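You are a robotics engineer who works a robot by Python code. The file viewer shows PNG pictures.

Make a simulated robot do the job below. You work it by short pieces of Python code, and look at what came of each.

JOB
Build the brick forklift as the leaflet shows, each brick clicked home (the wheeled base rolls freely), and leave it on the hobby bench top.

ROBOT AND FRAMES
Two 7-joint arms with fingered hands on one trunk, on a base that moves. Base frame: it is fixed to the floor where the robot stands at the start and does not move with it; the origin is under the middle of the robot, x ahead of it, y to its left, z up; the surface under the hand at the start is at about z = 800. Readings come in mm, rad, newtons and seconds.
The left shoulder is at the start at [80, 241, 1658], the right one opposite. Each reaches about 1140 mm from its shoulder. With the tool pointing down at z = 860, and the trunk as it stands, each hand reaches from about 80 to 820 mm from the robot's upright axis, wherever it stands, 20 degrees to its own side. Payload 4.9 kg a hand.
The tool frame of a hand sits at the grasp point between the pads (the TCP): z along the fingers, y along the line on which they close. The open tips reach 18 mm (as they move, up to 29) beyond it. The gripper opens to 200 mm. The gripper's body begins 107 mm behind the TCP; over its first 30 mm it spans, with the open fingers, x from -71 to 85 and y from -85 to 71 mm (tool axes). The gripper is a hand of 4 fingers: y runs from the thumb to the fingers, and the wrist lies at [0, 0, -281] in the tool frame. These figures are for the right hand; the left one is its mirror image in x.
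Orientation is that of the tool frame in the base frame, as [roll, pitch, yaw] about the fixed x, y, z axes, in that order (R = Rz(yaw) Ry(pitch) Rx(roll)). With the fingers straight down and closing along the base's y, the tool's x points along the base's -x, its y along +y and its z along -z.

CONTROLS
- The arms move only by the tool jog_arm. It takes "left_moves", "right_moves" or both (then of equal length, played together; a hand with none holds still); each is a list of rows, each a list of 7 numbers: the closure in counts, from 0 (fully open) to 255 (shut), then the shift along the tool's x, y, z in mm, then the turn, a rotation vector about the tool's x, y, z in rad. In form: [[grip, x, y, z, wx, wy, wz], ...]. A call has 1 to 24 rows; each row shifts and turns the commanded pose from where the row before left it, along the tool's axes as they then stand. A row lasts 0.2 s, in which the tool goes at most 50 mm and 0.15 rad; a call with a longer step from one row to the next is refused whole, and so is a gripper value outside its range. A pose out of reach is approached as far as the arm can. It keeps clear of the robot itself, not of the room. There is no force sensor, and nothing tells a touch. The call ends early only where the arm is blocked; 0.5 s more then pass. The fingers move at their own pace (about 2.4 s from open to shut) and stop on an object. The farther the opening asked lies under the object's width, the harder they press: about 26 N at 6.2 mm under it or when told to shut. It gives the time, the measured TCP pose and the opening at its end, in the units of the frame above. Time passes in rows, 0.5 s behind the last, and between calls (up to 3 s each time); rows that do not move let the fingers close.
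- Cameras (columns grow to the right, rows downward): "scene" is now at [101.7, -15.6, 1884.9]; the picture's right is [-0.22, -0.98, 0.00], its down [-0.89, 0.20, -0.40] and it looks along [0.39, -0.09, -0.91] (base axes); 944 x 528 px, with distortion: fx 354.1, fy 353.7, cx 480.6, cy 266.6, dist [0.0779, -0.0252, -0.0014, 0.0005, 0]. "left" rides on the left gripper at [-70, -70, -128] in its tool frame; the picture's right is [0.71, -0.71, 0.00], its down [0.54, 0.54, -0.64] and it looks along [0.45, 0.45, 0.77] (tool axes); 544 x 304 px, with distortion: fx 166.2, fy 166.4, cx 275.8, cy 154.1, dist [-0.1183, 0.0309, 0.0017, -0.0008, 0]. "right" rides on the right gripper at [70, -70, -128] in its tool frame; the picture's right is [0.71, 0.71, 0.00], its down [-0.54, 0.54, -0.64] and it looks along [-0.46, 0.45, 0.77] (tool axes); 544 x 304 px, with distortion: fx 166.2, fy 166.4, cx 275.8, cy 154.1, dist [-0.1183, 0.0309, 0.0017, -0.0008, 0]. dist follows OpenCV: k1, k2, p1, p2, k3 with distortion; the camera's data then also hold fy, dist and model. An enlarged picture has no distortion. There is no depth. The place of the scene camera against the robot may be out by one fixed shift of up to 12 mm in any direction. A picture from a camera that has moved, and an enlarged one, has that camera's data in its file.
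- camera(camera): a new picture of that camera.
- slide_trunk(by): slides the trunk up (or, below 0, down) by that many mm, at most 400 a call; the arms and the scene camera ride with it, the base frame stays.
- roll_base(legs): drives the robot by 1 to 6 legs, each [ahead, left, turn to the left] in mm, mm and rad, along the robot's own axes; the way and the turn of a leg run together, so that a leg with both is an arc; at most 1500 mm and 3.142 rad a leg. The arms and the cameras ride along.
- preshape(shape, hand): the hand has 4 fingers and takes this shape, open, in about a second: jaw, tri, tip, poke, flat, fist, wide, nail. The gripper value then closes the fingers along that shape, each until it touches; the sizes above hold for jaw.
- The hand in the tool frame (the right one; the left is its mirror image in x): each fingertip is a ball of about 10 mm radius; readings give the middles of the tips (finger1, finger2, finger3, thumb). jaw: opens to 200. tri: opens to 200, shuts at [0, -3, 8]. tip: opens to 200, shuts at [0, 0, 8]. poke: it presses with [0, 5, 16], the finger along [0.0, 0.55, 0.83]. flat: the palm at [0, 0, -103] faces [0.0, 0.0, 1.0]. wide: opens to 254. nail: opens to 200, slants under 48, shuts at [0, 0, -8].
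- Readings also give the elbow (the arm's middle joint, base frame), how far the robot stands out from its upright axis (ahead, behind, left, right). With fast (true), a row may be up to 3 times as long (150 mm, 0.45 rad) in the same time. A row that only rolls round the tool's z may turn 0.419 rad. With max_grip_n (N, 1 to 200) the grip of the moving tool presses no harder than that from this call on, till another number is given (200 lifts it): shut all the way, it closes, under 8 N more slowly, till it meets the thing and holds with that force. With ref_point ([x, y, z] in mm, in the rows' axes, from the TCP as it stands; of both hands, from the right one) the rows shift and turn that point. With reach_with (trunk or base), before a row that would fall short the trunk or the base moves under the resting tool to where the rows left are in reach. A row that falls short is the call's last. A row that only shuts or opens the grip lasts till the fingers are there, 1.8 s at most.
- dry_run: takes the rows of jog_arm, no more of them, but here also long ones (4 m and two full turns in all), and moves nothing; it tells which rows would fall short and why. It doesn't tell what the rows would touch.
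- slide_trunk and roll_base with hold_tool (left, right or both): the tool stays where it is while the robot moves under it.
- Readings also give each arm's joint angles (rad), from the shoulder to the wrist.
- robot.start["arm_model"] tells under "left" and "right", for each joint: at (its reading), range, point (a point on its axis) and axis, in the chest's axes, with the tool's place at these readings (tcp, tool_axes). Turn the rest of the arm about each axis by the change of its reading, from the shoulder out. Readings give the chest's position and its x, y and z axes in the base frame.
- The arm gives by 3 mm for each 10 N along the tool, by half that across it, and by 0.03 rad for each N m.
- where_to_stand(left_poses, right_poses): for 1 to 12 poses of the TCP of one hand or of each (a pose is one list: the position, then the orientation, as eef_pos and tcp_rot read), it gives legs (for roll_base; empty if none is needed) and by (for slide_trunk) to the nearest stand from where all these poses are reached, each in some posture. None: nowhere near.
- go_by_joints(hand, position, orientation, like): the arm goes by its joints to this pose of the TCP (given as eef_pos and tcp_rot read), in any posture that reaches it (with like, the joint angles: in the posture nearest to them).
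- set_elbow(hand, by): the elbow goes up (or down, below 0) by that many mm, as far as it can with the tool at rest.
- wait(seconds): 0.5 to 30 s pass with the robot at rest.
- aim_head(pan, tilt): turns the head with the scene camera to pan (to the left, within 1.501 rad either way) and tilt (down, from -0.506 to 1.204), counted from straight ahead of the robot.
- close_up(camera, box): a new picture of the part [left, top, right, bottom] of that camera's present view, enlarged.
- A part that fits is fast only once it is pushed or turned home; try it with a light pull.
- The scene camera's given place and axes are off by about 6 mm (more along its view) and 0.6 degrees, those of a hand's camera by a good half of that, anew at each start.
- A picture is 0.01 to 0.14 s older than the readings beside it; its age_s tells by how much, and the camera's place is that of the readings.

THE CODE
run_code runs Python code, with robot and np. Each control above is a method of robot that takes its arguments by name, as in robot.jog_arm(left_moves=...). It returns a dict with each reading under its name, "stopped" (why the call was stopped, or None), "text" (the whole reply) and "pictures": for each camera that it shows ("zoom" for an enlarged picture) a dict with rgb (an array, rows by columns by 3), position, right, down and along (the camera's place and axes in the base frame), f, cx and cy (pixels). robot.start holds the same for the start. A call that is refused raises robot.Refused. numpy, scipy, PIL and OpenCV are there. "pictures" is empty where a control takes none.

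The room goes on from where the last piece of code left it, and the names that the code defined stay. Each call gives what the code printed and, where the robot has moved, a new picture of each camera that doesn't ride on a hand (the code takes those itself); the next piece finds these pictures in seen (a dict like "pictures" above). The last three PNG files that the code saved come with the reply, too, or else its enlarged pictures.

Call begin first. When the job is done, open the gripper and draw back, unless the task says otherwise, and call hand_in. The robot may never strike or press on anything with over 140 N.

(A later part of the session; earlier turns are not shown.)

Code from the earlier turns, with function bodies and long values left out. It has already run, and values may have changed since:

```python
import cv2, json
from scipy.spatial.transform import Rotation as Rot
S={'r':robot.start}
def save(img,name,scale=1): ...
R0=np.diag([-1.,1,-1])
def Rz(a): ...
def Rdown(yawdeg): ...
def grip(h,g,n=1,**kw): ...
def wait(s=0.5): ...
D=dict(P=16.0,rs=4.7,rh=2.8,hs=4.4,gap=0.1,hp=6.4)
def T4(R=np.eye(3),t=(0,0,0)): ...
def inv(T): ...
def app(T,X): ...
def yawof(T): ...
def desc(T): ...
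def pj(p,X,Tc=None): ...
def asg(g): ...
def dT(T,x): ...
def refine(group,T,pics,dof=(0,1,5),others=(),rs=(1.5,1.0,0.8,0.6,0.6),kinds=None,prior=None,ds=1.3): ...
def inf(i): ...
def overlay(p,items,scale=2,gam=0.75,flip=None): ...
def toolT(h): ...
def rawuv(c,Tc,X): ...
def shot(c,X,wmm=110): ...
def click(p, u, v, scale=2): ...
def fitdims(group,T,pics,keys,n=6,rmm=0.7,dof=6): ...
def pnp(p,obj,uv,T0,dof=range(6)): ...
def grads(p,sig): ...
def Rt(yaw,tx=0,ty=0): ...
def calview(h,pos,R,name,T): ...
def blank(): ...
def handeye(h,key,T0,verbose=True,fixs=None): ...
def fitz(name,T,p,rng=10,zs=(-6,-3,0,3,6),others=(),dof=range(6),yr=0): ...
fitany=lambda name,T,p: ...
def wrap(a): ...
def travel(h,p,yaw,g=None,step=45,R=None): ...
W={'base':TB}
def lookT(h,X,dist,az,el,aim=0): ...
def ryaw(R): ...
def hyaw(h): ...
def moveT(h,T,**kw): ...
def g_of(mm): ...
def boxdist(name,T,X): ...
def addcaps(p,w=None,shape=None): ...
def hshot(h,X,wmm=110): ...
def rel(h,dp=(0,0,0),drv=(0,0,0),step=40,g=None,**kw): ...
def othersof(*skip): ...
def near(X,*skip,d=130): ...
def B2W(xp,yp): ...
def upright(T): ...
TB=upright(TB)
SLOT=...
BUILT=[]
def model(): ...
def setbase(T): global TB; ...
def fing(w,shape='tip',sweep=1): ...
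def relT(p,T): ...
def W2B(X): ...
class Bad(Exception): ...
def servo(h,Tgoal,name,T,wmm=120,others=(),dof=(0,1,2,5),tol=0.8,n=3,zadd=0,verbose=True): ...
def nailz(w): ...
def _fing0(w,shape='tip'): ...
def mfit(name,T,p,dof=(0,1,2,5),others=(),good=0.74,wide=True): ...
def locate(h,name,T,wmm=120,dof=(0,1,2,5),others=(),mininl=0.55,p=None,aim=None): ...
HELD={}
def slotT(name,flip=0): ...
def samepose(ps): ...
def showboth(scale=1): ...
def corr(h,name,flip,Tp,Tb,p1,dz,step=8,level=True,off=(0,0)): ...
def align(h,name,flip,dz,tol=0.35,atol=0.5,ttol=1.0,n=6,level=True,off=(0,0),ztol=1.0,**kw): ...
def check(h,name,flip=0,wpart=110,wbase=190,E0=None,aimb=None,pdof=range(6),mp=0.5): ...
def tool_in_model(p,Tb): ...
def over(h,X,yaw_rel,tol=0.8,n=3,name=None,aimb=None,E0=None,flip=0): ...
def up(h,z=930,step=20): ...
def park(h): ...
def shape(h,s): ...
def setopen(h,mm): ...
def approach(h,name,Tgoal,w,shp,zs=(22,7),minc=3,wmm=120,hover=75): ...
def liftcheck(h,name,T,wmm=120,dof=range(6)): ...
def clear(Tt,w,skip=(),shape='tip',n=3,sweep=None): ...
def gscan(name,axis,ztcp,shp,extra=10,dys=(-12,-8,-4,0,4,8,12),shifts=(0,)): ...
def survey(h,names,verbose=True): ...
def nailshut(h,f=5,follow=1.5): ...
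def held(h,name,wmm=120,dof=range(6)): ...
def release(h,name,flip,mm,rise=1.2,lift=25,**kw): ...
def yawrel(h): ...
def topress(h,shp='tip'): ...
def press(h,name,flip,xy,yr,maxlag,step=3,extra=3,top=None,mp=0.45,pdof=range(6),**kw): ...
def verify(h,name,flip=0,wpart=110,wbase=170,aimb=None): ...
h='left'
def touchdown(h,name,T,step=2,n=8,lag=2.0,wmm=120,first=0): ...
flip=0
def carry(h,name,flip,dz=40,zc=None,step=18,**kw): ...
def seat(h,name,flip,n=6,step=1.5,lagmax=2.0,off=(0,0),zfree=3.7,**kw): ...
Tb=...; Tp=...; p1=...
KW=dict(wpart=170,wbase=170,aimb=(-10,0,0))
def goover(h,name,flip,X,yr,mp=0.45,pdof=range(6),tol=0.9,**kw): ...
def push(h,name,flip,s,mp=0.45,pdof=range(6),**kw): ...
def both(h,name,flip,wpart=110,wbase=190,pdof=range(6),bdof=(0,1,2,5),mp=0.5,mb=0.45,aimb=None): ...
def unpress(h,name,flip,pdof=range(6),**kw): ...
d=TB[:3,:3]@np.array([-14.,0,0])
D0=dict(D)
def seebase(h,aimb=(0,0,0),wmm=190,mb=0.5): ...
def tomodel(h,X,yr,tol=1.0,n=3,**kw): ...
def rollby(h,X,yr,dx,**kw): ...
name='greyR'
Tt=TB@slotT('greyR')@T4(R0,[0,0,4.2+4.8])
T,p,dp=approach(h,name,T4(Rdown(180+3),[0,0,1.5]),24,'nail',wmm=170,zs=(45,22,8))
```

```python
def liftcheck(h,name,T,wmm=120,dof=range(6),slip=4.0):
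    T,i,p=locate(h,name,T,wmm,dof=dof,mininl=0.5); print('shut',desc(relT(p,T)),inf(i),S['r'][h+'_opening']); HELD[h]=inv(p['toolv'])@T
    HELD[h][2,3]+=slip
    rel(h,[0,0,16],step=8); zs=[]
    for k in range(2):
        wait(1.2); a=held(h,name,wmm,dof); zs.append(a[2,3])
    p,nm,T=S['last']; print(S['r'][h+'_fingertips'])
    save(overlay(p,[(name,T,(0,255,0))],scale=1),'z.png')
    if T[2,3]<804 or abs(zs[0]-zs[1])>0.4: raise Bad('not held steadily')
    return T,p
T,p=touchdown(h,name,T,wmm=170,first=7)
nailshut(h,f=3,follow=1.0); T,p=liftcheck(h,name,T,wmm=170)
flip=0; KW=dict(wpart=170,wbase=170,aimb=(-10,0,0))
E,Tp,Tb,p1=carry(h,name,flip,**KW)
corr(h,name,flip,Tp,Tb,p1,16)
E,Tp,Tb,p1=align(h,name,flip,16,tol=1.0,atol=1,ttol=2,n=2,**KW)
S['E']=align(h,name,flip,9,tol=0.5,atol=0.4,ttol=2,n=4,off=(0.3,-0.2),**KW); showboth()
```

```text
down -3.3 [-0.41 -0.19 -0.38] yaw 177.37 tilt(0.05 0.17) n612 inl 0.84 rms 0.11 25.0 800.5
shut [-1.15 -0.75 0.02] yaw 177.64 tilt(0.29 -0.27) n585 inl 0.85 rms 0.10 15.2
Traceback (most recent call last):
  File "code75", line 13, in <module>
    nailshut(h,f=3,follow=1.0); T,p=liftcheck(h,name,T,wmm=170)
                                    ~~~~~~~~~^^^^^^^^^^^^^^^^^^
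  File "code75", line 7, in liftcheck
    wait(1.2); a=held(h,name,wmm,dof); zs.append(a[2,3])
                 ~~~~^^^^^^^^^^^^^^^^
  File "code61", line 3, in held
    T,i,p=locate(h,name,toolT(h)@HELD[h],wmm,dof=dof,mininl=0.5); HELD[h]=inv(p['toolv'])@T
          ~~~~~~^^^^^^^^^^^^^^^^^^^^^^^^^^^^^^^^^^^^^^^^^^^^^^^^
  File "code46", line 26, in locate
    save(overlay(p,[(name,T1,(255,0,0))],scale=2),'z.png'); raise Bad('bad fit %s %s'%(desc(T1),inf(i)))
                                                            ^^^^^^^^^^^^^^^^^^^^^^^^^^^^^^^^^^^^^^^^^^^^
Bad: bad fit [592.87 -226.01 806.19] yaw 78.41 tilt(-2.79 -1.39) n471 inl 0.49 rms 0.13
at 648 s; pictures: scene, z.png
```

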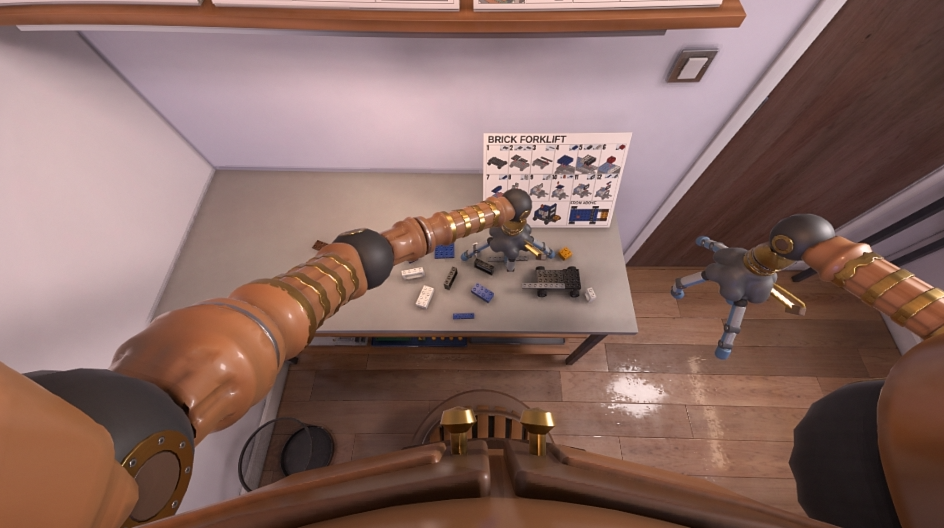

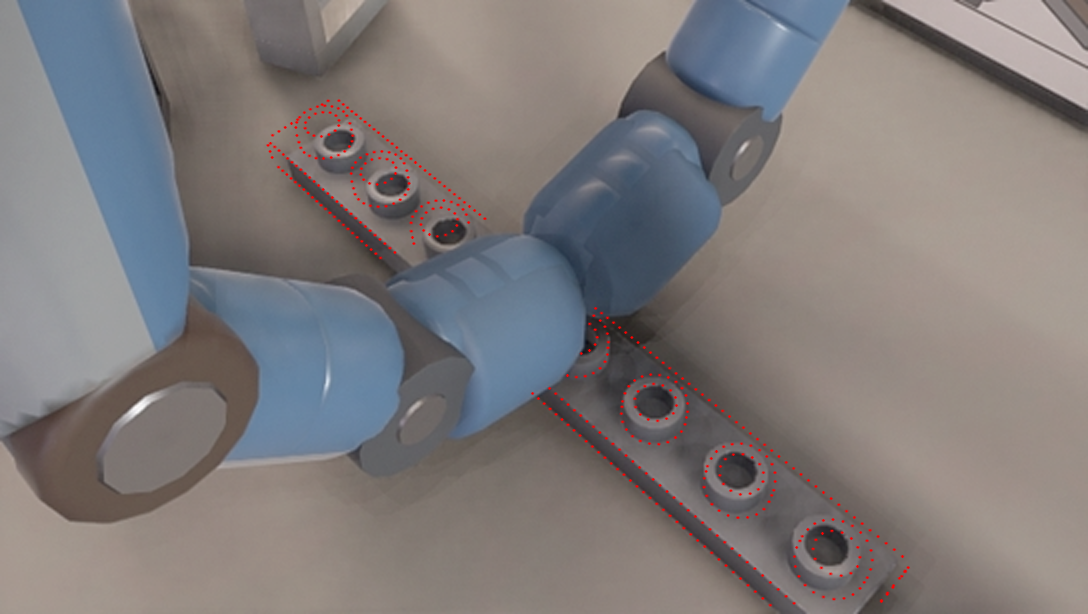

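```python
rel(h,[0,0,6],step=3); setopen(h,24)
T,i,p=locate(h,name,W[name],170); print(desc(T),inf(i)); W[name]=T
Tgoal=T4(Rdown(180+1.5),[0,0,1.5]); print(clear(T@Tgoal,24,[name],'nail'))
T,p,dp=servo(h,Tgoal,name,T,wmm=170,zadd=8,tol=0.8,n=3)
T,p=touchdown(h,name,T,wmm=170,first=7,step=1.5,lag=1.5)
def unload(h,name,T,wmm=120,n=4,s=1.5):
    for k in range(n):
        T,i,p=locate(h,name,T,wmm,dof=range(6),mininl=0.5); print('  unload',desc(relT(p,T)),inf(i),'z %.1f'%T[2,3],S['r'][h+'_opening'],S['r'][h+'_fingertips'][1::2]); HELD[h]=inv(p['toolv'])@T
        rel(h,[0,0,s]); wait(1.0)
    return T
nailshut(h,f=4,follow=0.5); T=unload(h,name,T,170,n=6)
T,i,p=locate(h,name,T,170,dof=range(6),mininl=0.5); HELD[h]=inv(p['toolv'])@T; print(desc(relT(p,T)),T[2,3])
rel(h,[0,0,5],step=2.5); wait(1); held(h,name,170); wait(2); held(h,name,170); print(S['r'][h+'_fingertips'])
p,nm,T=S['last']; save(overlay(p,[(name,T,(0,255,0))],scale=1),'z.png')
```

```text
[596.04 -225.28 799.77] yaw 77.57 tilt(0.00 0.00) n526 inl 0.87 rms 0.11
[(6.0, 'bwin2'), (7.4, 'wwinA'), (9.0, 'yellow')]
 servo [596.07 -225.27 799.73] yaw 77.56 tilt(0.00 0.00) n531 inl 0.87 rms 0.11 err [-2.18  0.89 -9.29] [0.   0.14 0.29]
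 servo [596.17 -224.69 800.06] yaw 77.52 tilt(0.00 0.00) n583 inl 0.86 rms 0.11 err [ 0.23  0.1  -0.13] [ 0.15 -0.06 -0.31]
  down -1.8 [-0.14 -0.10 -0.71] yaw 178.27 tilt(0.28 -0.09) n612 inl 0.86 rms 0.11 24.5 801.4
  unload [-0.47 -0.32 -0.94] yaw 178.30 tilt(0.46 -0.32) n579 inl 0.85 rms 0.11 z 799.9 13.6 [[-0.2, 15.4, -8.7], [0.3, -14.8, -8.8]]
  unload [-0.79 -0.27 -1.73] yaw 178.35 tilt(0.46 -0.16) n571 inl 0.85 rms 0.11 z 799.5 13.2 [[-0.2, 15.4, -8.7], [-0.5, -13.5, -9.3]]
  unload [-0.74 -0.61 -2.76] yaw -179.99 tilt(0.45 -0.40) n573 inl 0.82 rms 0.11 z 800.6 12.8 [[0.3, 13.8, -9.4], [-0.5, -13.5, -9.3]]
  unload [-0.75 -0.69 -2.83] yaw -179.78 tilt(0.35 -0.35) n574 inl 0.84 rms 0.11 z 800.5 12.8 [[0.3, 13.8, -9.4], [-0.5, -13.5, -9.3]]
  unload [-0.70 -0.86 -2.73] yaw -179.79 tilt(0.27 -0.06) n573 inl 0.76 rms 0.12 z 802.9 12.8 [[0.3, 13.8, -9.4], [-0.5, -13.5, -9.3]]
  unload [-0.68 -0.72 -2.75] yaw -179.79 tilt(0.28 -0.63) n571 inl 0.80 rms 0.13 z 803.0 12.8 [[0.3, 13.8, -9.4], [-0.5, -13.5, -9.3]]
[-0.70 -0.69 -2.75] yaw -179.77 tilt(0.32 -0.75) 803.4408658693294
held [-0.75 -0.69 -2.88] yaw -179.74 tilt(0.41 -0.38) n572 inl 0.87 rms 0.11 z 808.4 12.8
held [-0.68 -0.87 -3.04] yaw -179.82 tilt(0.25 2.14) n569 inl 0.87 rms 0.11 z 808.2 11.9
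[[-125.8, 1.0, 0.7], [0.3, 13.8, -9.4], [127.1, -0.4, 1.3], [-0.5, -13.5, -9.3]]
at 672 s; pictures: scene, z.png
```

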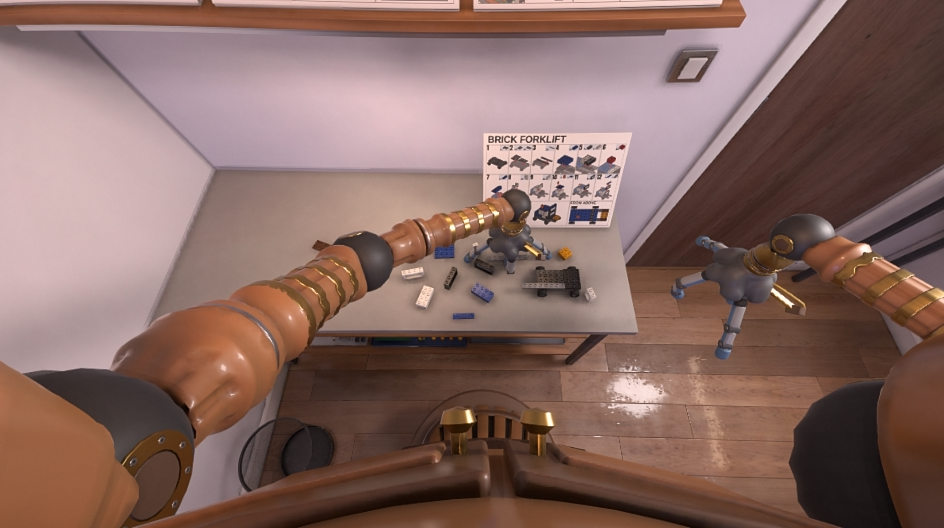

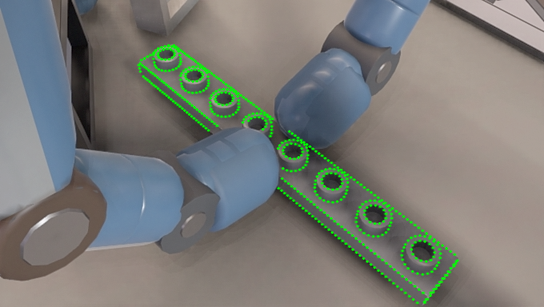

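```python
grip(h,255,1,max_grip_n=3); wait(1); a=held(h,name,170); wait(2); b=held(h,name,170); print(S['r'][h+'_fingertips'])
assert abs(a[2,3]-b[2,3])<0.3 and S['last'][2][2,3]>804
flip=0; KW=dict(wpart=170,wbase=170,aimb=(-10,0,0))
E,Tp,Tb,p1=carry(h,name,flip,**KW)
corr(h,name,flip,Tp,Tb,p1,16,level=False)
E,Tp,Tb,p1=align(h,name,flip,16,tol=1.0,atol=1,ttol=2,n=2,level=False,**KW); showboth()
```

```text
held [-0.70 -0.91 -3.82] yaw -179.76 tilt(0.30 2.13) n552 inl 0.85 rms 0.12 z 807.4 9.9
held [-0.68 -0.91 -3.72] yaw -179.81 tilt(0.22 1.99) n554 inl 0.85 rms 0.12 z 807.5 9.9
[[-130.8, -0.1, -1.5], [0.2, 14.2, -8.2], [131.3, -0.1, -1.4], [-0.5, -13.5, -9.3]]
clear at slot [(-7.8, 'black24'), (-2.1, 'black34'), (-1.8, 'base'), (0.1, 'bwin2')] yaw -104.09128515811818
q [-0.03, 0.764, -1.407, 1.176, 0.735, -1.381, 1.216]
  slot [1.60 -0.66 49.75] yaw 0.34 tilt(-0.19 -0.86) | p 547 0.85 | b 2405 0.73 [479.0 -350.5 832.7] 76.1 | hz -4.46 o 9.3
  slot [-1.03 -0.54 17.16] yaw -0.25 tilt(-0.23 -0.48) | p 547 0.86 | b 2069 0.70 [479.4 -351.2 832.2] 76.1 | hz -4.26 o 9.3
  slot [-0.06 0.26 15.93] yaw -0.20 tilt(-0.32 -0.45) | p 548 0.85 | b 2033 0.70 [479.2 -351.9 831.9] 76.2 | hz -4.35 o 9.3
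at 683 s; pictures: scene, z.png
```

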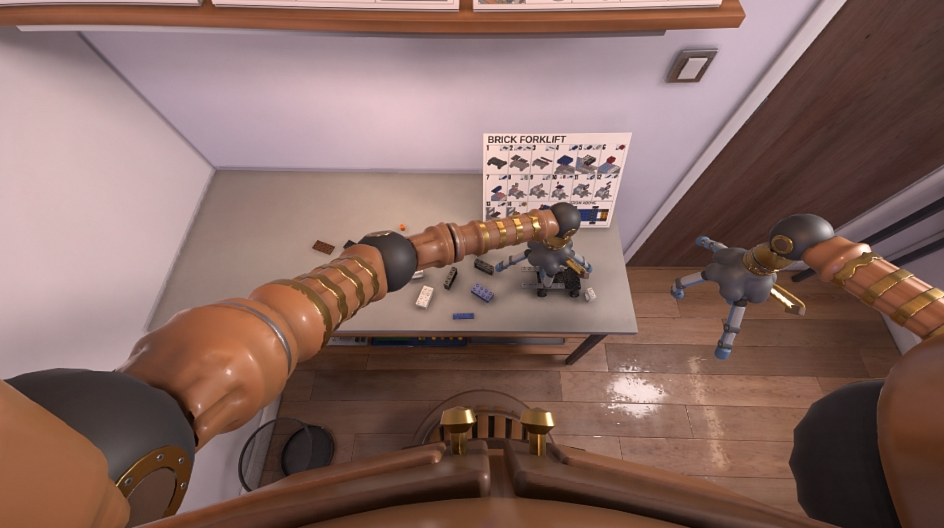

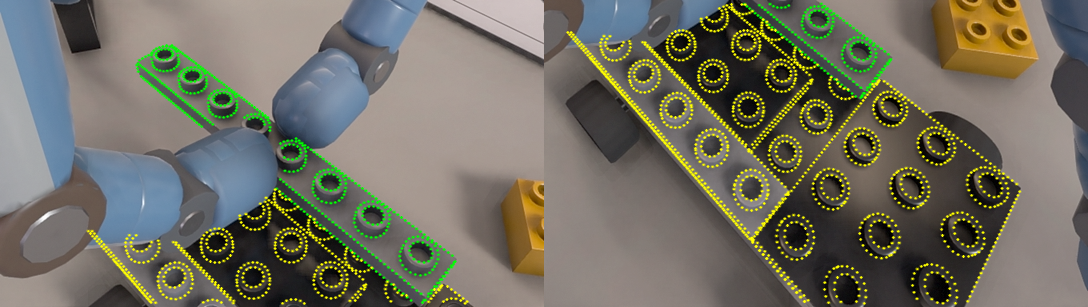

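```python
S['E']=align(h,name,flip,8.5,tol=0.5,atol=0.35,ttol=2,n=4,off=(0.3,-0.2),**KW)
E,Tp,Tb,p1=seat(h,name,flip,n=6,step=1.1,lagmax=0.9,off=(0.3,-0.2),zfree=5.2,**KW); showboth()
```

```text
slot [-0.13 0.40 15.87] yaw -0.25 tilt(-0.25 2.51) | p 537 0.87 | b 2024 0.70 [479.2 -351.9 831.9] 76.2 | hz -4.48 o 8.5
  slot [0.33 0.04 7.88] yaw 0.24 tilt(0.16 2.20) | p 533 0.91 | b 1904 0.66 [478.1 -350.2 831.6] 76.2 | hz -4.65 o 8.4
  slot [0.20 -1.14 8.79] yaw -0.28 tilt(0.05 -1.95) | p 539 0.88 | b 2026 0.65 [479.4 -351.4 832.6] 76.4 | hz -4.72 o 8.3
  slot [0.75 0.02 8.52] yaw 0.26 tilt(0.10 -0.08) | p 539 0.87 | b 1937 0.65 [478.6 -351.4 830.8] 76.2 | hz -4.68 o 8.3
  slot [0.24 0.10 6.58] yaw 0.27 tilt(0.01 -0.21) | p 540 0.86 | b 1915 0.66 [479.6 -351.7 831.5] 76.2 | hz -4.70 o 8.3
      lag -0.8
  slot [0.28 0.01 6.19] yaw 0.28 tilt(-0.01 -1.99) | p 542 0.85 | b 1886 0.66 [479.6 -351.0 831.4] 76.1 | hz -4.60 o 8.2
      lag -0.2
  slot [0.25 0.04 5.95] yaw 0.25 tilt(0.06 -3.80) | p 548 0.87 | b 1873 0.66 [479.5 -351.5 831.4] 76.1 | hz -4.43 o 8.9
      lag 0.5
  slot [0.31 -0.14 5.72] yaw 0.22 tilt(0.21 -5.15) | p 549 0.88 | b 1887 0.66 [478.2 -352.1 833.2] 76.2 | hz -4.25 o 8.8
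      lag 1.2
at 691 s; pictures: scene, z.png
```

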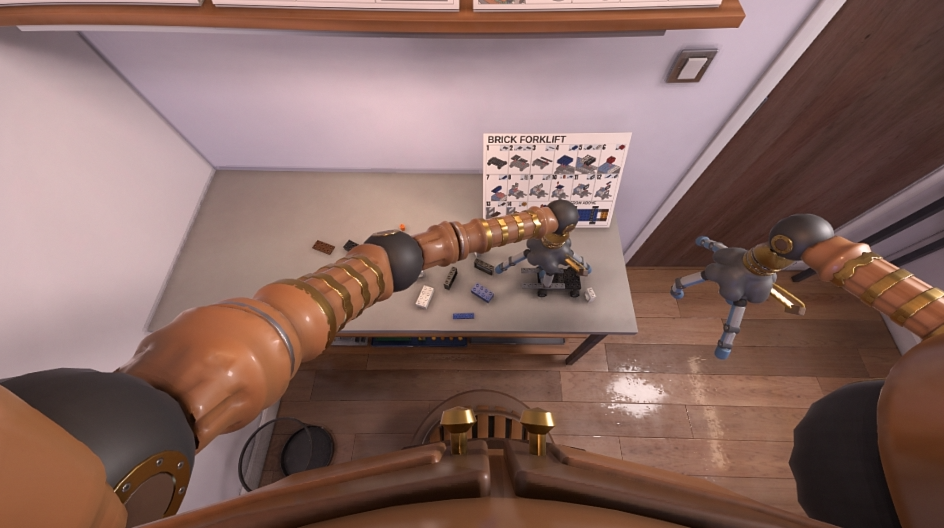

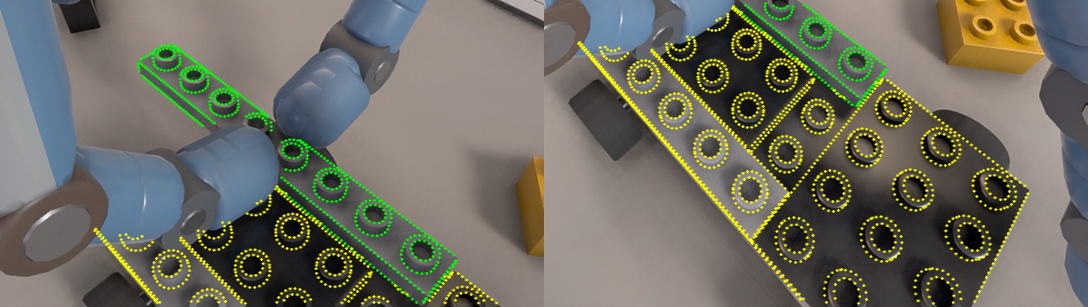

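```python
rel(h,[0,0,1.2]); S['E']=both(h,name,flip,**KW); E=S['E'][0]
if abs(E[1,3])<0.5 and abs(E[0,3]-0.2)<0.6 and E[2,3]<7:
    setopen(h,19); S['E']=check(h,name,flip,E0=T4(t=[0,0,3.5]),**KW)
    rel(h,[0,0,5],step=2); rel(h,[0,0,15],step=6); S['E']=check(h,name,flip,E0=S['E'][0],**KW)
showboth()
```

```text
slot [0.35 -0.31 5.97] yaw 0.22 tilt(0.14 -3.27) | p 549 0.88 | b 1901 0.66 [479.6 -351.7 831.9] 76.1 | hz -4.34 o 8.7
  slot [-0.04 0.30 3.88] yaw 0.32 tilt(0.72 -13.49) | p 565 0.83 | b 1820 0.67 [479.6 -352.3 831.7] 76.2 | hz -6.73 o 19.0
  slot [-0.61 0.96 5.06] yaw -0.12 tilt(1.47 -13.80) | p 477 0.80 | b 2017 0.67 [479.6 -352.4 832.1] 76.1 | hz -24.14 o 18.5
at 696 s; pictures: scene, z.png
```

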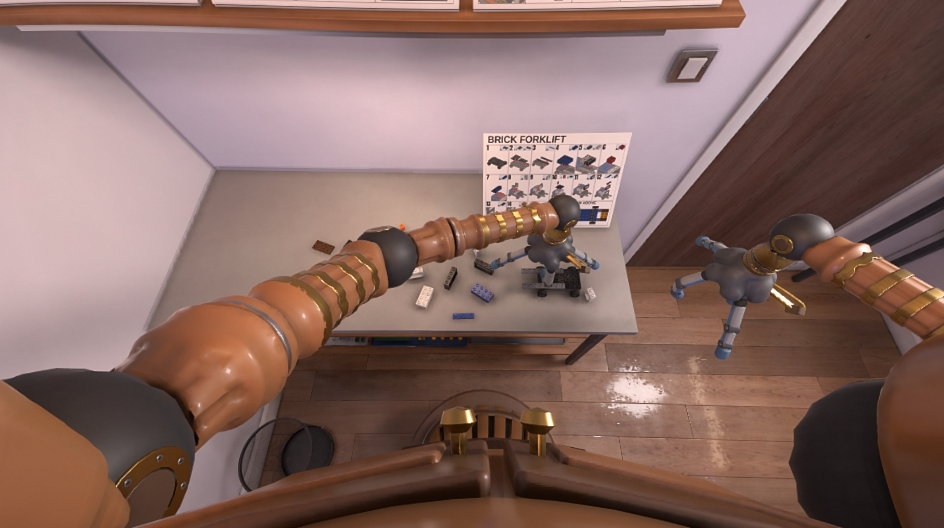

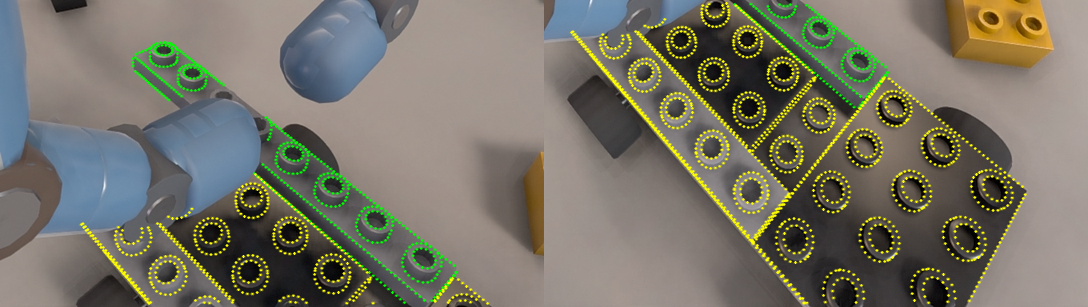

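```python
topress(h)
moveT(h,TB@T4(Rdown(90),[24,-20.5,50])); KW=dict(wpart=170,wbase=170,aimb=(10,10,0))
S['E']=(T4(Rot.from_euler('x',13.5,degrees=True).as_matrix(),[0,0.3,3.9]),)
goover(h,name,flip,[24,-20.3,36],90,**KW)
for k in range(6):
    E,lag=push(h,name,flip,2,**KW)
    if lag>1.5 or abs(np.degrees(E[1,2]))>16 or abs(np.degrees(E[1,2]))<2.5: break
showboth()
```

```text
slot [-0.07 -0.07 3.07] yaw 0.25 tilt(0.94 -11.86) | p 448 0.88 | b 2917 0.70 [478.6 -350.1 832.7] 76.2 | hz -45.62 o 0.1
  slot [-0.12 -0.14 3.01] yaw 0.24 tilt(0.93 -11.48) | p 388 0.81 | b 2908 0.74 [479.3 -351.8 832.9] 76.3 | hz -39.34 o 0.1
  slot [-0.08 -0.08 3.00] yaw 0.28 tilt(0.80 -12.19) | p 326 0.84 | b 2887 0.74 [478.1 -352.1 832.9] 76.1 | hz -32.47 o 0.1
      tool [ 23.98 -20.35  35.5 ]
  slot [-0.10 -0.04 3.07] yaw 0.23 tilt(0.92 -12.34) | p 312 0.83 | b 2892 0.75 [479.9 -350.3 833.1] 76.3 | hz -30.07 o 0.1
      tool [ 23.39 -20.47  33.16] lag -0.3
  slot [-0.07 0.09 3.24] yaw 0.07 tilt(1.00 -12.49) | p 294 0.83 | b 2880 0.75 [479.1 -350.8 833.0] 76.2 | hz -28.16 o 0.1
      tool [ 22.42 -19.86  31.39] lag -0.1
  slot [-0.09 0.01 3.19] yaw -0.08 tilt(0.96 -12.32) | p 295 0.82 | b 2878 0.74 [479.0 -350.2 832.4] 76.1 | hz -26.73 o 0.1
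      tool [ 22.29 -20.31  29.94] lag 0.4
  slot [-0.06 0.14 3.12] yaw -0.28 tilt(0.30 -6.09) | p 271 0.86 | b 2815 0.75 [478.9 -349.1 831.5] 76.2 | hz -25.53 o 0.1
      tool [ 21.97 -19.51  28.68] lag 1.2
  slot [-0.07 0.05 2.77] yaw -0.24 tilt(0.32 -3.03) | p 275 0.87 | b 2760 0.75 [478.2 -350.0 832.2] 76.2 | hz -25.19 o 0.1
      tool [ 21.92 -19.16  28.01] lag 2.5
at 718 s; pictures: scene, z.png
```

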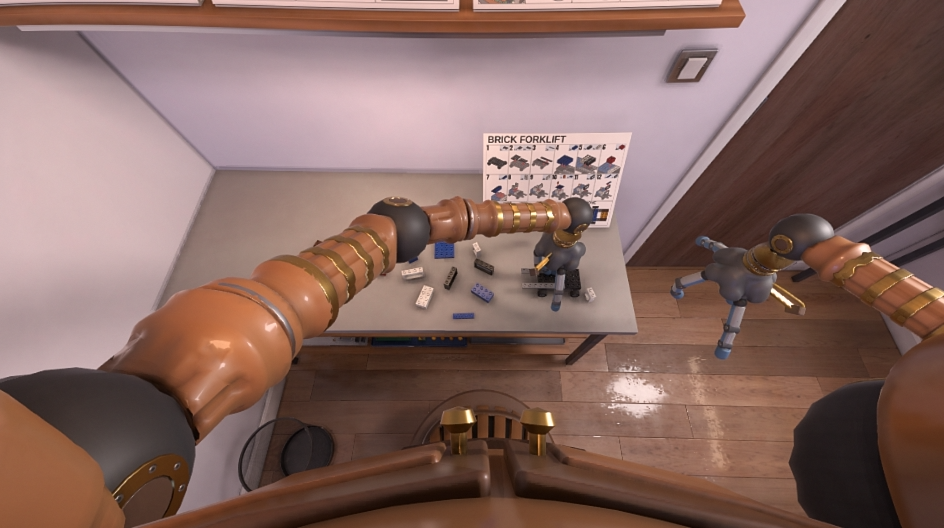

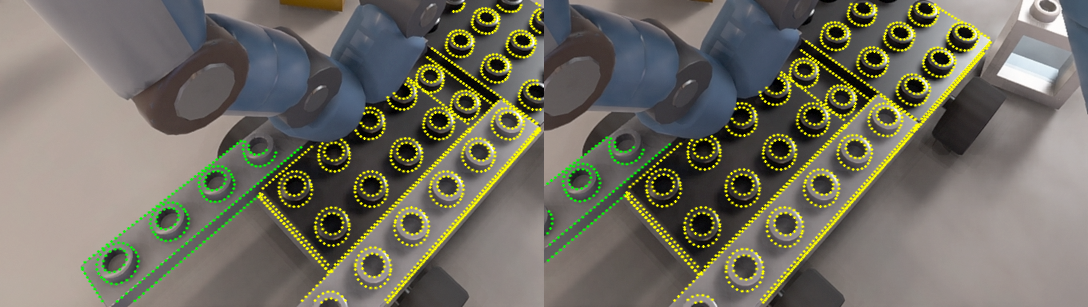

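```python
rel(h,[0,0,8],step=2)
goover(h,name,flip,[23,-23,34],90,tol=0.7,**KW)
for k in range(7):
    E,lag=push(h,name,flip,4 if k==0 else 2.5,**KW)
    if lag>8.5 or abs(np.degrees(E[1,2]))>9: break
unpress(h,name,flip,**KW); verify(h,name,flip,wpart=170,aimb=(10,10,0))
```

```text
slot [-0.07 -0.10 2.65] yaw -0.17 tilt(0.37 -5.64) | p 309 0.84 | b 2921 0.73 [479.4 -349.7 832.9] 76.1 | hz -30.83 o 0.1
  slot [-0.13 -0.07 2.44] yaw -0.22 tilt(0.42 -5.75) | p 331 0.85 | b 2940 0.72 [477.7 -349.9 833.3] 76.2 | hz -30.78 o 0.1
  slot [-0.02 0.03 2.80] yaw -0.21 tilt(0.29 -5.68) | p 341 0.84 | b 2955 0.71 [479.4 -349.0 832.3] 76.2 | hz -31.69 o 0.1
      tool [ 23.13 -23.04  34.44]
  slot [-0.08 -0.05 2.66] yaw -0.21 tilt(0.35 -5.59) | p 323 0.84 | b 2952 0.72 [479.9 -347.7 832.2] 76.2 | hz -28.29 o 0.1
      tool [ 21.99 -23.35  30.92] lag 0.5
  slot [-0.04 -0.03 2.74] yaw -0.15 tilt(0.26 -5.78) | p 312 0.84 | b 2889 0.73 [481.5 -346.8 832.3] 76.1 | hz -26.67 o 0.1
      tool [ 21.49 -22.74  29.36] lag 1.4
  slot [-0.07 -0.07 2.60] yaw -0.12 tilt(0.24 -6.40) | p 307 0.84 | b 2849 0.73 [480.5 -346.5 832.5] 76.1 | hz -26.26 o 0.1
      tool [ 21.27 -22.88  28.85] lag 3.4
  slot [2.98 -1.14 -0.01] yaw -0.33 tilt(-1.30 -1.78) | p 310 0.48 | b 2820 0.74 [479.4 -348.4 833.3] 76.1 | hz -27.22 o 0.1
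      tool [ 21.04 -22.29  27.21] lag 4.3
  slot [1.20 -0.31 -0.38] yaw -1.16 tilt(2.43 -1.19) | p 312 0.57 | b 2846 0.71 [480.1 -348.4 833.1] 76.2 | hz -26.25 o 0.1
      tool [ 21.17 -22.22  25.88] lag 5.4
  slot [-0.05 -0.09 -0.54] yaw -0.11 tilt(-0.08 -0.32) | p 297 0.89 | b 2834 0.72 [480.1 -348.7 833.2] 76.2 | hz -25.72 o 0.1
      tool [ 21.   -22.22  25.2 ] lag 7.3
  slot [-0.02 -0.06 -0.41] yaw -0.12 tilt(-0.04 -0.33) | p 299 0.91 | b 2850 0.71 [478.9 -349.4 832.1] 76.1 | hz -25.53 o 0.1
      tool [ 20.97 -22.33  25.12] lag 9.7
  slot [-0.05 0.03 -0.17] yaw -0.08 tilt(-0.09 -0.28) | p 472 0.89 | b 2970 0.69 [478.2 -348.5 831.8] 76.1 | hz -43.75 o 89.4
  slot [-0.03 0.05 -0.10] yaw -0.05 tilt(-0.14 -0.27) | p 484 0.87 | b 2929 0.69 [478.1 -348.5 831.9] 76.1 | hz -43.64 o 89.4
VERIFY greyR [-0.15 0.07 -0.60] yaw -0.10 tilt(0.06 -0.84) corner heights [-0.65 -0.42 -0.77 -0.54] n854 inl 0.88 rms 0.09 n2932 inl 0.70 rms 0.15
at 736 s; pictures: scene, z.png
```

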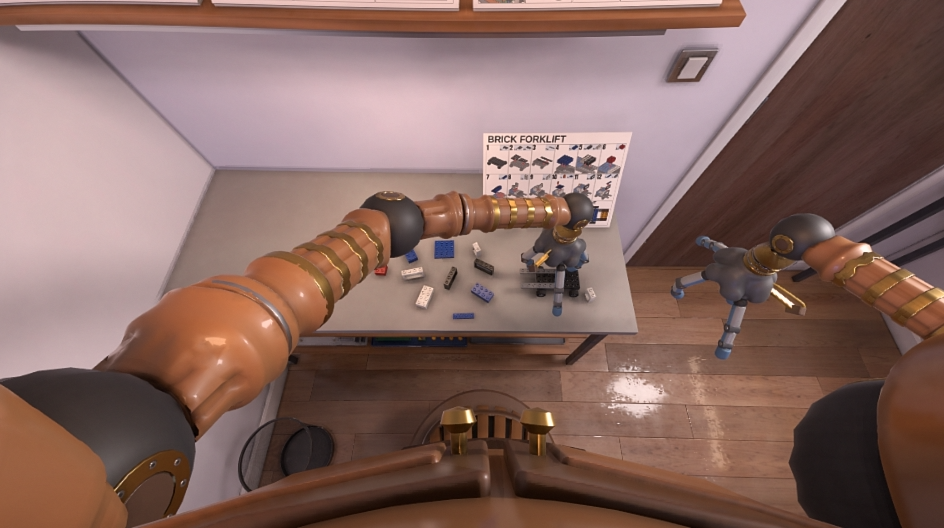

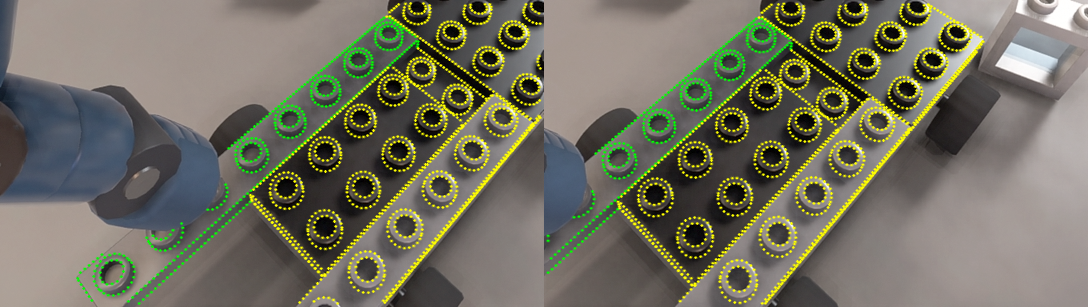

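```python
BUILT.append('greyR'); setbase(TB)
up(h,900); moveT(h,TB@T4(Rdown(135),[-20,30,70])); p=seebase(h)
p=hshot(h,app(TB,[0,45,-15]),190); im=overlay(p,[],scale=2,gam=0.55,flip=False).copy()
a=np.linspace(0,2*np.pi,40)
for x in(-48,48):
    for X in np.r_[np.stack([x+15*np.cos(a),0*a+48,-17.3+15*np.sin(a)],1),[[x,48,-17.3]]]:
        u,v=(pj(p,app(TB,[X]))[0]+.5)*2-.5; cv2.circle(im,(int(u),int(v)),1,(0,255,0),-1)
save(im[::-1,::-1],'z.png')
for k in ['blue2','blue1']:
    for ax in 'y': gscan(k,ax,22,'tip',extra=12,shifts=(-4,0,4)); gscan(k,ax,25,'tip',extra=12)
```

```text
base [478.82 -347.97 831.50] yaw 76.15 tilt(0.00 0.00) n2323 inl 0.75 rms 0.14 tool [-19.55  31.62  69.39]
blue2 y shift -4 -12:9 blue14 | -8:12 blue14 | -4:17 blue14 | 0:16 bwin1 | 4:15 bwin1 | 8:15 bwin1 | 12:15 bwin1
blue2 y shift 0 -12:7 blue14 | -8:10 blue14 | -4:14 blue14 | 0:17 bwin1 | 4:16 bwin1 | 8:16 bwin1 | 12:16 bwin1
blue2 y shift 4 -12:5 blue14 | -8:7 blue14 | -4:12 blue14 | 0:16 blue14 | 4:17 bwin1 | 8:16 bwin1 | 12:16 bwin1
blue2 y shift 0 -12:10 blue14 | -8:12 blue14 | -4:16 blue14 | 0:18 bwin1 | 4:18 bwin1 | 8:17 bwin1 | 12:17 bwin1
blue1 y shift -4 -12:-6 wwin4 | -8:-6 wwin4 | -4:-5 wwin4 | 0:-4 wwin4 | 4:-2 wwin4 | 8:-3 red | 12:-2 red
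blue1 y shift 0 -12:-5 wwin4 | -8:-4 wwin4 | -4:-4 wwin4 | 0:-2 wwin4 | 4:-1 red | 8:-6 red | 12:-4 red
blue1 y shift 4 -12:-4 wwin4 | -8:-3 wwin4 | -4:-2 wwin4 | 0:-1 wwin4 | 4:-4 red | 8:-8 red | 12:-6 red
blue1 y shift 0 -12:-5 wwin4 | -8:-4 wwin4 | -4:-3 wwin4 | 0:-2 wwin4 | 4:-1 wwin4 | 8:-4 red | 12:-2 red
at 739 s; pictures: scene, z.png
```

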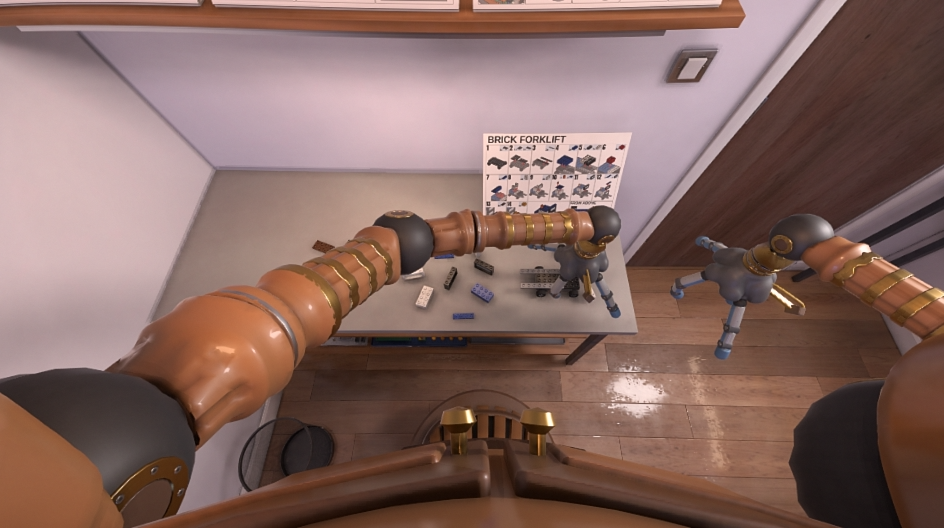

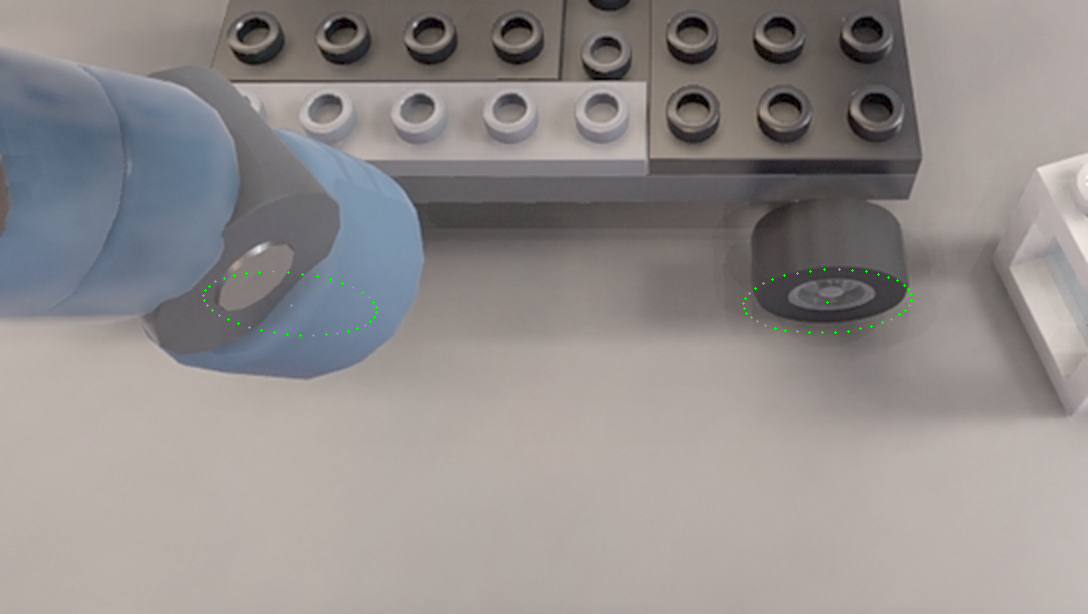

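```python
def picktip(h,name,Tgoal,w,f=6,wmm=120,zs=(28,8),minc=3,dof=range(6)):
    T,p,dp=approach(h,name,Tgoal,w,'tip',wmm=wmm,zs=zs,minc=minc)
    rel(h,[dp[0],dp[1],dp[2]-zs[-1]],step=3); wait(0.5); oth=near(T[:3,3],name)
    T,i,p=locate(h,name,T,wmm,others=oth,dof=(0,1,2) if name=='orange' else (0,1,2,5)); print('down',desc(relT(p,T)),inf(i))
    grip(h,255,3,max_grip_n=f); wait(1.5)
    for k in range(5):
        o=S['r'][h+'_opening']; wait(0.5)
        if abs(S['r'][h+'_opening']-o)<0.3: break
    T,i,p=locate(h,name,T,wmm,others=oth,dof=dof,mininl=0.5); print('shut',desc(relT(p,T)),inf(i),S['r'][h+'_opening'],S['r'][h+'_fingertips']); HELD[h]=inv(p['toolv'])@T
    rel(h,[0,0,10],step=3); wait(1); a=held(h,name,wmm,dof); p,nm,T=S['last']
    save(overlay(p,[(name,T,(0,255,0))],scale=1),'z.png')
    if T[2,3]<806: raise Bad('not lifted')
    return T
name='blue2'; flip=180; KW=dict(wpart=130,wbase=170,aimb=(0,0,6))
T=picktip(h,name,T4(Rdown(0),[0,0,22]),76)
E,Tp,Tb,p1=carry(h,name,flip,zc=905,**KW)
corr(h,name,flip,Tp,Tb,p1,12)
E,Tp,Tb,p1=align(h,name,flip,12,tol=1.0,atol=1,ttol=1.5,n=2,**KW); showboth()
```

```text
clear [(16.7, 'bwin1'), (18.7, 'blue14'), (28.7, 'bwin2')]
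q [0.691, 0.403, -1.538, 1.738, 0.408, -1.731, 1.894]
seen [498.65 -117.41 799.70] yaw -47.81 tilt(0.00 0.00) n569 inl 0.90 rms 0.10
 servo [498.43 -118.82 799.13] yaw -47.88 tilt(0.00 0.00) n530 inl 0.88 rms 0.10 err [ 1.03 -1.11  0.25] [ 0.08 -0.14 -0.09]
 servo [497.33 -119.45 799.96] yaw -47.91 tilt(0.00 0.00) n548 inl 0.87 rms 0.11 err [-1.15  0.17 -0.55] [ 0.17 -0.15 -0.18]
 servo [498.21 -120.04 800.16] yaw -47.88 tilt(0.00 0.00) n553 inl 0.86 rms 0.11 err [ 0.34 -0.15 -0.01] [-0.3   0.22  0.22]
down [1.08 0.96 -20.57] yaw 0.21 tilt(-0.03 0.34) n565 inl 0.87 rms 0.11
shut [0.94 0.37 -20.47] yaw 0.08 tilt(-0.21 0.17) n537 inl 0.85 rms 0.12 59.4 [[-117.2, 0.2, 5.9], [0.9, 39.9, 8.1], [114.9, 0.2, 5.7], [0.2, -38.0, 8.7]]
held [0.95 0.42 -20.53] yaw 0.07 tilt(-0.38 0.12) n542 inl 0.84 rms 0.12 z 811.1 59.4
clear at slot [(5.4, 'black34'), (10.2, 'base'), (16.9, 'greyL'), (17.3, 'greyR')] yaw -103.9197801691053
q [-0.304, 0.836, -1.285, 0.991, 0.801, -1.381, 1.267]
  slot [0.45 0.65 45.12] yaw 0.46 tilt(-0.14 0.01) | p 546 0.90 | b 2616 0.74 [480.3 -348.9 833.4] 76.1 | hz -20.44 o 59.2
  slot [0.84 0.04 13.01] yaw 0.00 tilt(-0.13 -0.05) | p 546 0.92 | b 2882 0.76 [479.3 -348.8 831.9] 76.0 | hz -20.33 o 59.2
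  slot [-0.42 0.73 10.65] yaw 0.01 tilt(-0.17 -0.05) | p 546 0.91 | b 2894 0.76 [479.5 -347.9 833.1] 76.1 | hz -20.38 o 59.2
  slot [-0.19 -0.25 12.67] yaw -0.03 tilt(0.41 -0.05) | p 546 0.91 | b 2892 0.76 [481.4 -347.9 832.7] 76.0 | hz -20.39 o 59.2
at 766 s; pictures: scene, z.png
```

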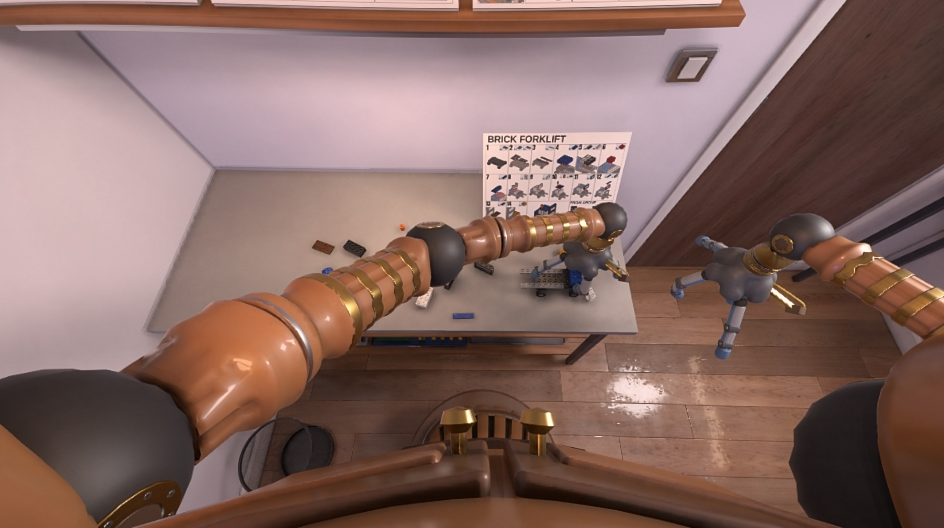

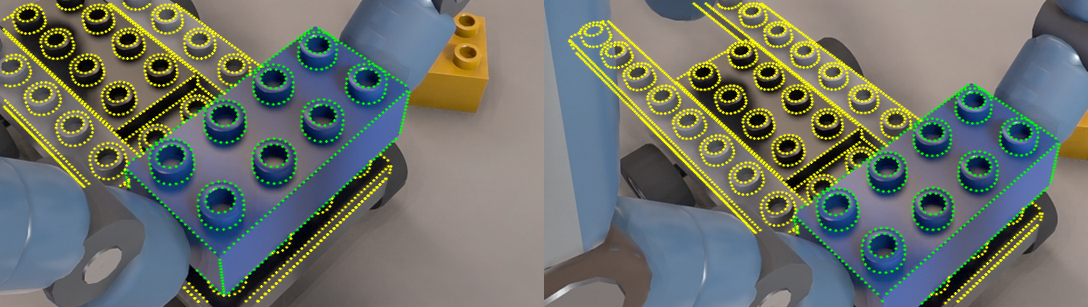

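```python
def pressloop(h,name,flip,X,yr,maxlag,step=2.5,zdone=0.6,first=4,**kw):
    goover(h,name,flip,X,yr,tol=0.8,**kw); E=S['E'][0]; z1=E[2,3]; done=0; b0=S['E'][2][2,3]
    if np.abs(E[:2,3]).max()>1.3 or abs(yawof(E))>2.5: showboth(); raise Bad('not seated')
    for k in range(14):
        E,lag=push(h,name,flip,first if k==0 else step,**kw); t=tool_in_model(S['E'][3],S['E'][2])[:2,3]
        if done or lag>maxlag or np.abs(t-X[:2]).max()>4.5 or S['E'][1] is None: break
        if E[2,3]<min(zdone,z1-1.9) and lag>maxlag*0.6: done=1
    return E
S['E']=align(h,name,flip,6,n=4,tol=0.45,**KW)
E,Tp,Tb,p1=seat(h,name,flip,n=5,lagmax=1.2,**KW)
assert E[2,3]<3.7
release(h,name,flip,76,rise=0.8,lift=40,**KW)
topress(h)
E=pressloop(h,name,flip,[-44.5,0,6.4+3+23.2+22],180,13,**KW); showboth()
```

```text
slot [-0.16 -0.27 12.70] yaw -0.04 tilt(0.43 -0.07) | p 546 0.91 | b 2891 0.76 [481.4 -347.9 832.7] 76.1 | hz -20.37 o 59.2
  slot [0.49 0.36 5.22] yaw 0.05 tilt(-0.35 -0.19) | p 546 0.91 | b 2873 0.76 [479.9 -347.5 832.6] 76.1 | hz -20.38 o 59.2
  slot [-0.31 -0.04 6.19] yaw 0.04 tilt(0.16 0.25) | p 546 0.91 | b 2869 0.77 [479.9 -349.3 832.8] 76.1 | hz -20.32 o 59.2
  slot [0.14 -0.34 4.19] yaw 0.06 tilt(0.06 0.31) | p 546 0.91 | b 2960 0.76 [479.9 -348.2 833.5] 76.0 | hz -20.36 o 59.2
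      lag -0.5
  slot [0.20 -0.15 3.33] yaw 0.08 tilt(-0.07 0.10) | p 547 0.88 | b 2987 0.74 [480.6 -348.5 832.8] 75.9 | hz -20.14 o 59.1
      lag -0.0
  slot [0.19 -0.16 3.11] yaw 0.03 tilt(0.16 -0.05) | p 547 0.88 | b 2981 0.75 [480.7 -348.0 832.7] 75.9 | hz -19.87 o 59.1
      lag 1.0
  slot [0.22 -0.23 2.89] yaw 0.01 tilt(0.23 0.05) | p 547 0.90 | b 2984 0.74 [479.9 -349.2 832.9] 75.9 | hz -19.57 o 59.2
      lag 1.9
  slot [0.18 -0.20 2.87] yaw 0.06 tilt(0.34 -0.02) | p 543 0.93 | b 2636 0.82 [479.5 -349.5 832.9] 75.8 | hz -58.51 o 74.9
  slot [0.14 -0.13 3.16] yaw 0.14 tilt(0.13 -0.01) | p 388 0.91 | b 845 0.76 [479.5 -349.4 832.7] 75.8 | hz -58.32 o 0.0
  slot [0.20 -0.17 2.85] yaw 0.08 tilt(0.02 0.09) | p 380 0.93 | b 902 0.69 [479.3 -348.0 832.2] 75.8 | hz -51.38 o 0.0
  slot [0.11 -0.13 3.23] yaw 0.07 tilt(0.18 0.10) | p 354 0.89 | b 939 0.69 [479.5 -348.4 832.0] 75.9 | hz -45.08 o 0.0
      tool [-44.45  -0.59  54.69]
  slot [0.20 -0.18 2.85] yaw 0.07 tilt(0.11 -0.07) | p 329 0.90 | b 971 0.69 [479.8 -348.9 832.0] 75.9 | hz -42.02 o 0.0
      tool [-44.55   0.08  51.26] lag 0.6
  slot [-2.65 1.99 6.12] yaw -0.07 tilt(1.11 -0.34) | p 327 0.88 | b 899 0.60 [481.9 -348.6 829.3] 76.1 | hz -41.54 o 0.0
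      tool [-46.99   1.85  54.05] lag 5.9
  slot [-2.62 1.99 5.99] yaw -0.06 tilt(2.33 -0.70) | p 326 0.88 | b 899 0.60 [481.7 -349.4 829.2] 76.1 | hz -41.27 o 0.0
      tool [-46.46   1.56  53.64] lag 7.9
  slot [-2.60 1.98 5.08] yaw -0.08 tilt(6.88 -0.90) | p 325 0.89 | b 913 0.57 [481.1 -349.0 829.9] 76.1 | hz -40.80 o 0.0
      tool [-44.59   1.57  52.25] lag 9.1
  slot [-3.94 0.60 4.95] yaw 0.67 tilt(16.34 -0.98) | p 291 0.49 | b 931 0.47 [479.9 -351.6 828.5] 75.8 | hz -41.60 o 0.0
      tool [-44.76   0.26  52.9 ] lag 12.2
  slot [-1.95 0.20 3.04] yaw 0.01 tilt(14.45 -0.16) | p 279 0.46 | b 998 0.67 [479.1 -352.3 832.7] 76.0 | hz -38.50 o 0.0
      tool [-42.96  -0.75  47.89] lag 9.7
  slot [-2.29 0.50 4.43] yaw -0.04 tilt(13.87 -0.17) | p 285 0.47 | b 1028 0.66 [478.9 -352.9 832.7] 76.0 | hz -36.95 o 0.0
      tool [-43.01  -0.8   47.71] lag 12.0
Traceback (most recent call last):
  File "code84", line 6, in pressloop
    E,lag=push(h,name,flip,first if k==0 else step,**kw); t=tool_in_model(S['E'][3],S['E'][2])[:2,3]
          ~~~~^^^^^^^^^^^^^^^^^^^^^^^^^^^^^^^^^^^^^^^^^^
  File "code70", line 14, in push
    rel(h,[0,0,-s],step=1.6); S['cum']+=s; S['E']=check(h,name,flip,E0=S['E'][0],mp=mp,pdof=pdof,**kw); E,Tp,Tb,p1=S['E']
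                                                  ~~~~~^^^^^^^^^^^^^^^^^^^^^^^^^^^^^^^^^^^^^^^^^^^^^^^
  File "code52", line 7, in check
    return both(h,name,flip,wpart,wbase,aimb=aimb,pdof=pdof,mp=mp)
  File "code71", line 15, in both
    showboth(); raise Bad('bad fit part %s base %s'%(inf(ip),inf(ib)))
                ^^^^^^^^^^^^^^^^^^^^^^^^^^^^^^^^^^^^^^^^^^^^^^^^^^^^^^
Bad: bad fit part n274 inl 0.41 rms 0.13 base n1044 inl 0.69 rms 0.12
at 795 s; pictures: scene, z.png
```

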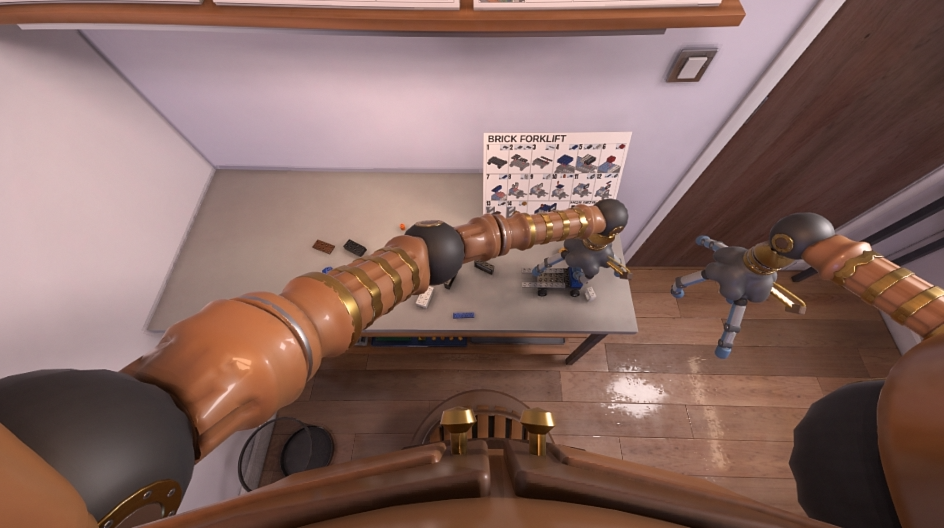

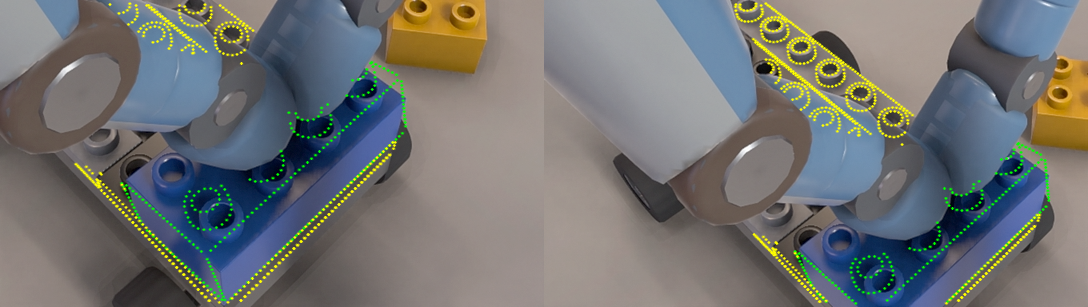

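```python
p1,p2,Tp,Tb,_=S['both']
def hyp(name,flip,Tb,p,cands):
    out=[]
    for E0 in cands:
        T0=Tb@T4(t=SLOT[name])@E0@T4(Rz(np.radians(flip)))
        T1,i=refine(name,T0,p,dof=range(6),others=[(k,Tb@Tl) for k,Tl in model()],rs=(1.5,1.2,1,.8,.6,.5,.5))
        out.append((i['inl'],inv(Tb@T4(t=SLOT[name]))@T1@T4(Rz(np.radians(-flip))),T1))
    out.sort(key=lambda t:-t[0]); return out
def Ry(d): return Rot.from_euler('y',d,degrees=True).as_matrix()
def Rx(d): return Rot.from_euler('x',d,degrees=True).as_matrix()
o=hyp(name,flip,Tb,p1,[np.eye(4),T4(Ry(5),[0,0,1.5]),T4(Ry(10),[0,0,2.8]),T4(t=[0,0,3])])
for a,E,T1 in o: print(a,desc(E))
print(tool_in_model(p1,Tb)[:3,3],S['z0'],S['cum'])
save(overlay(p1,[(name,o[0][2],(0,255,0))],scale=2),'z.png')
```

```text
0.9 [0.20 -0.23 -0.51] yaw -0.03 tilt(-0.14 -0.14)
0.9 [0.20 -0.23 -0.51] yaw -0.03 tilt(-0.14 -0.13)
0.48 [-1.64 0.21 2.49] yaw -0.85 tilt(9.08 1.32)
0.37 [-2.28 0.08 -0.27] yaw 0.15 tilt(18.73 -0.32)
[-44.4   -0.95  47.04] 54.69259552704523 21.5
at 795 s; pictures: z.png
```

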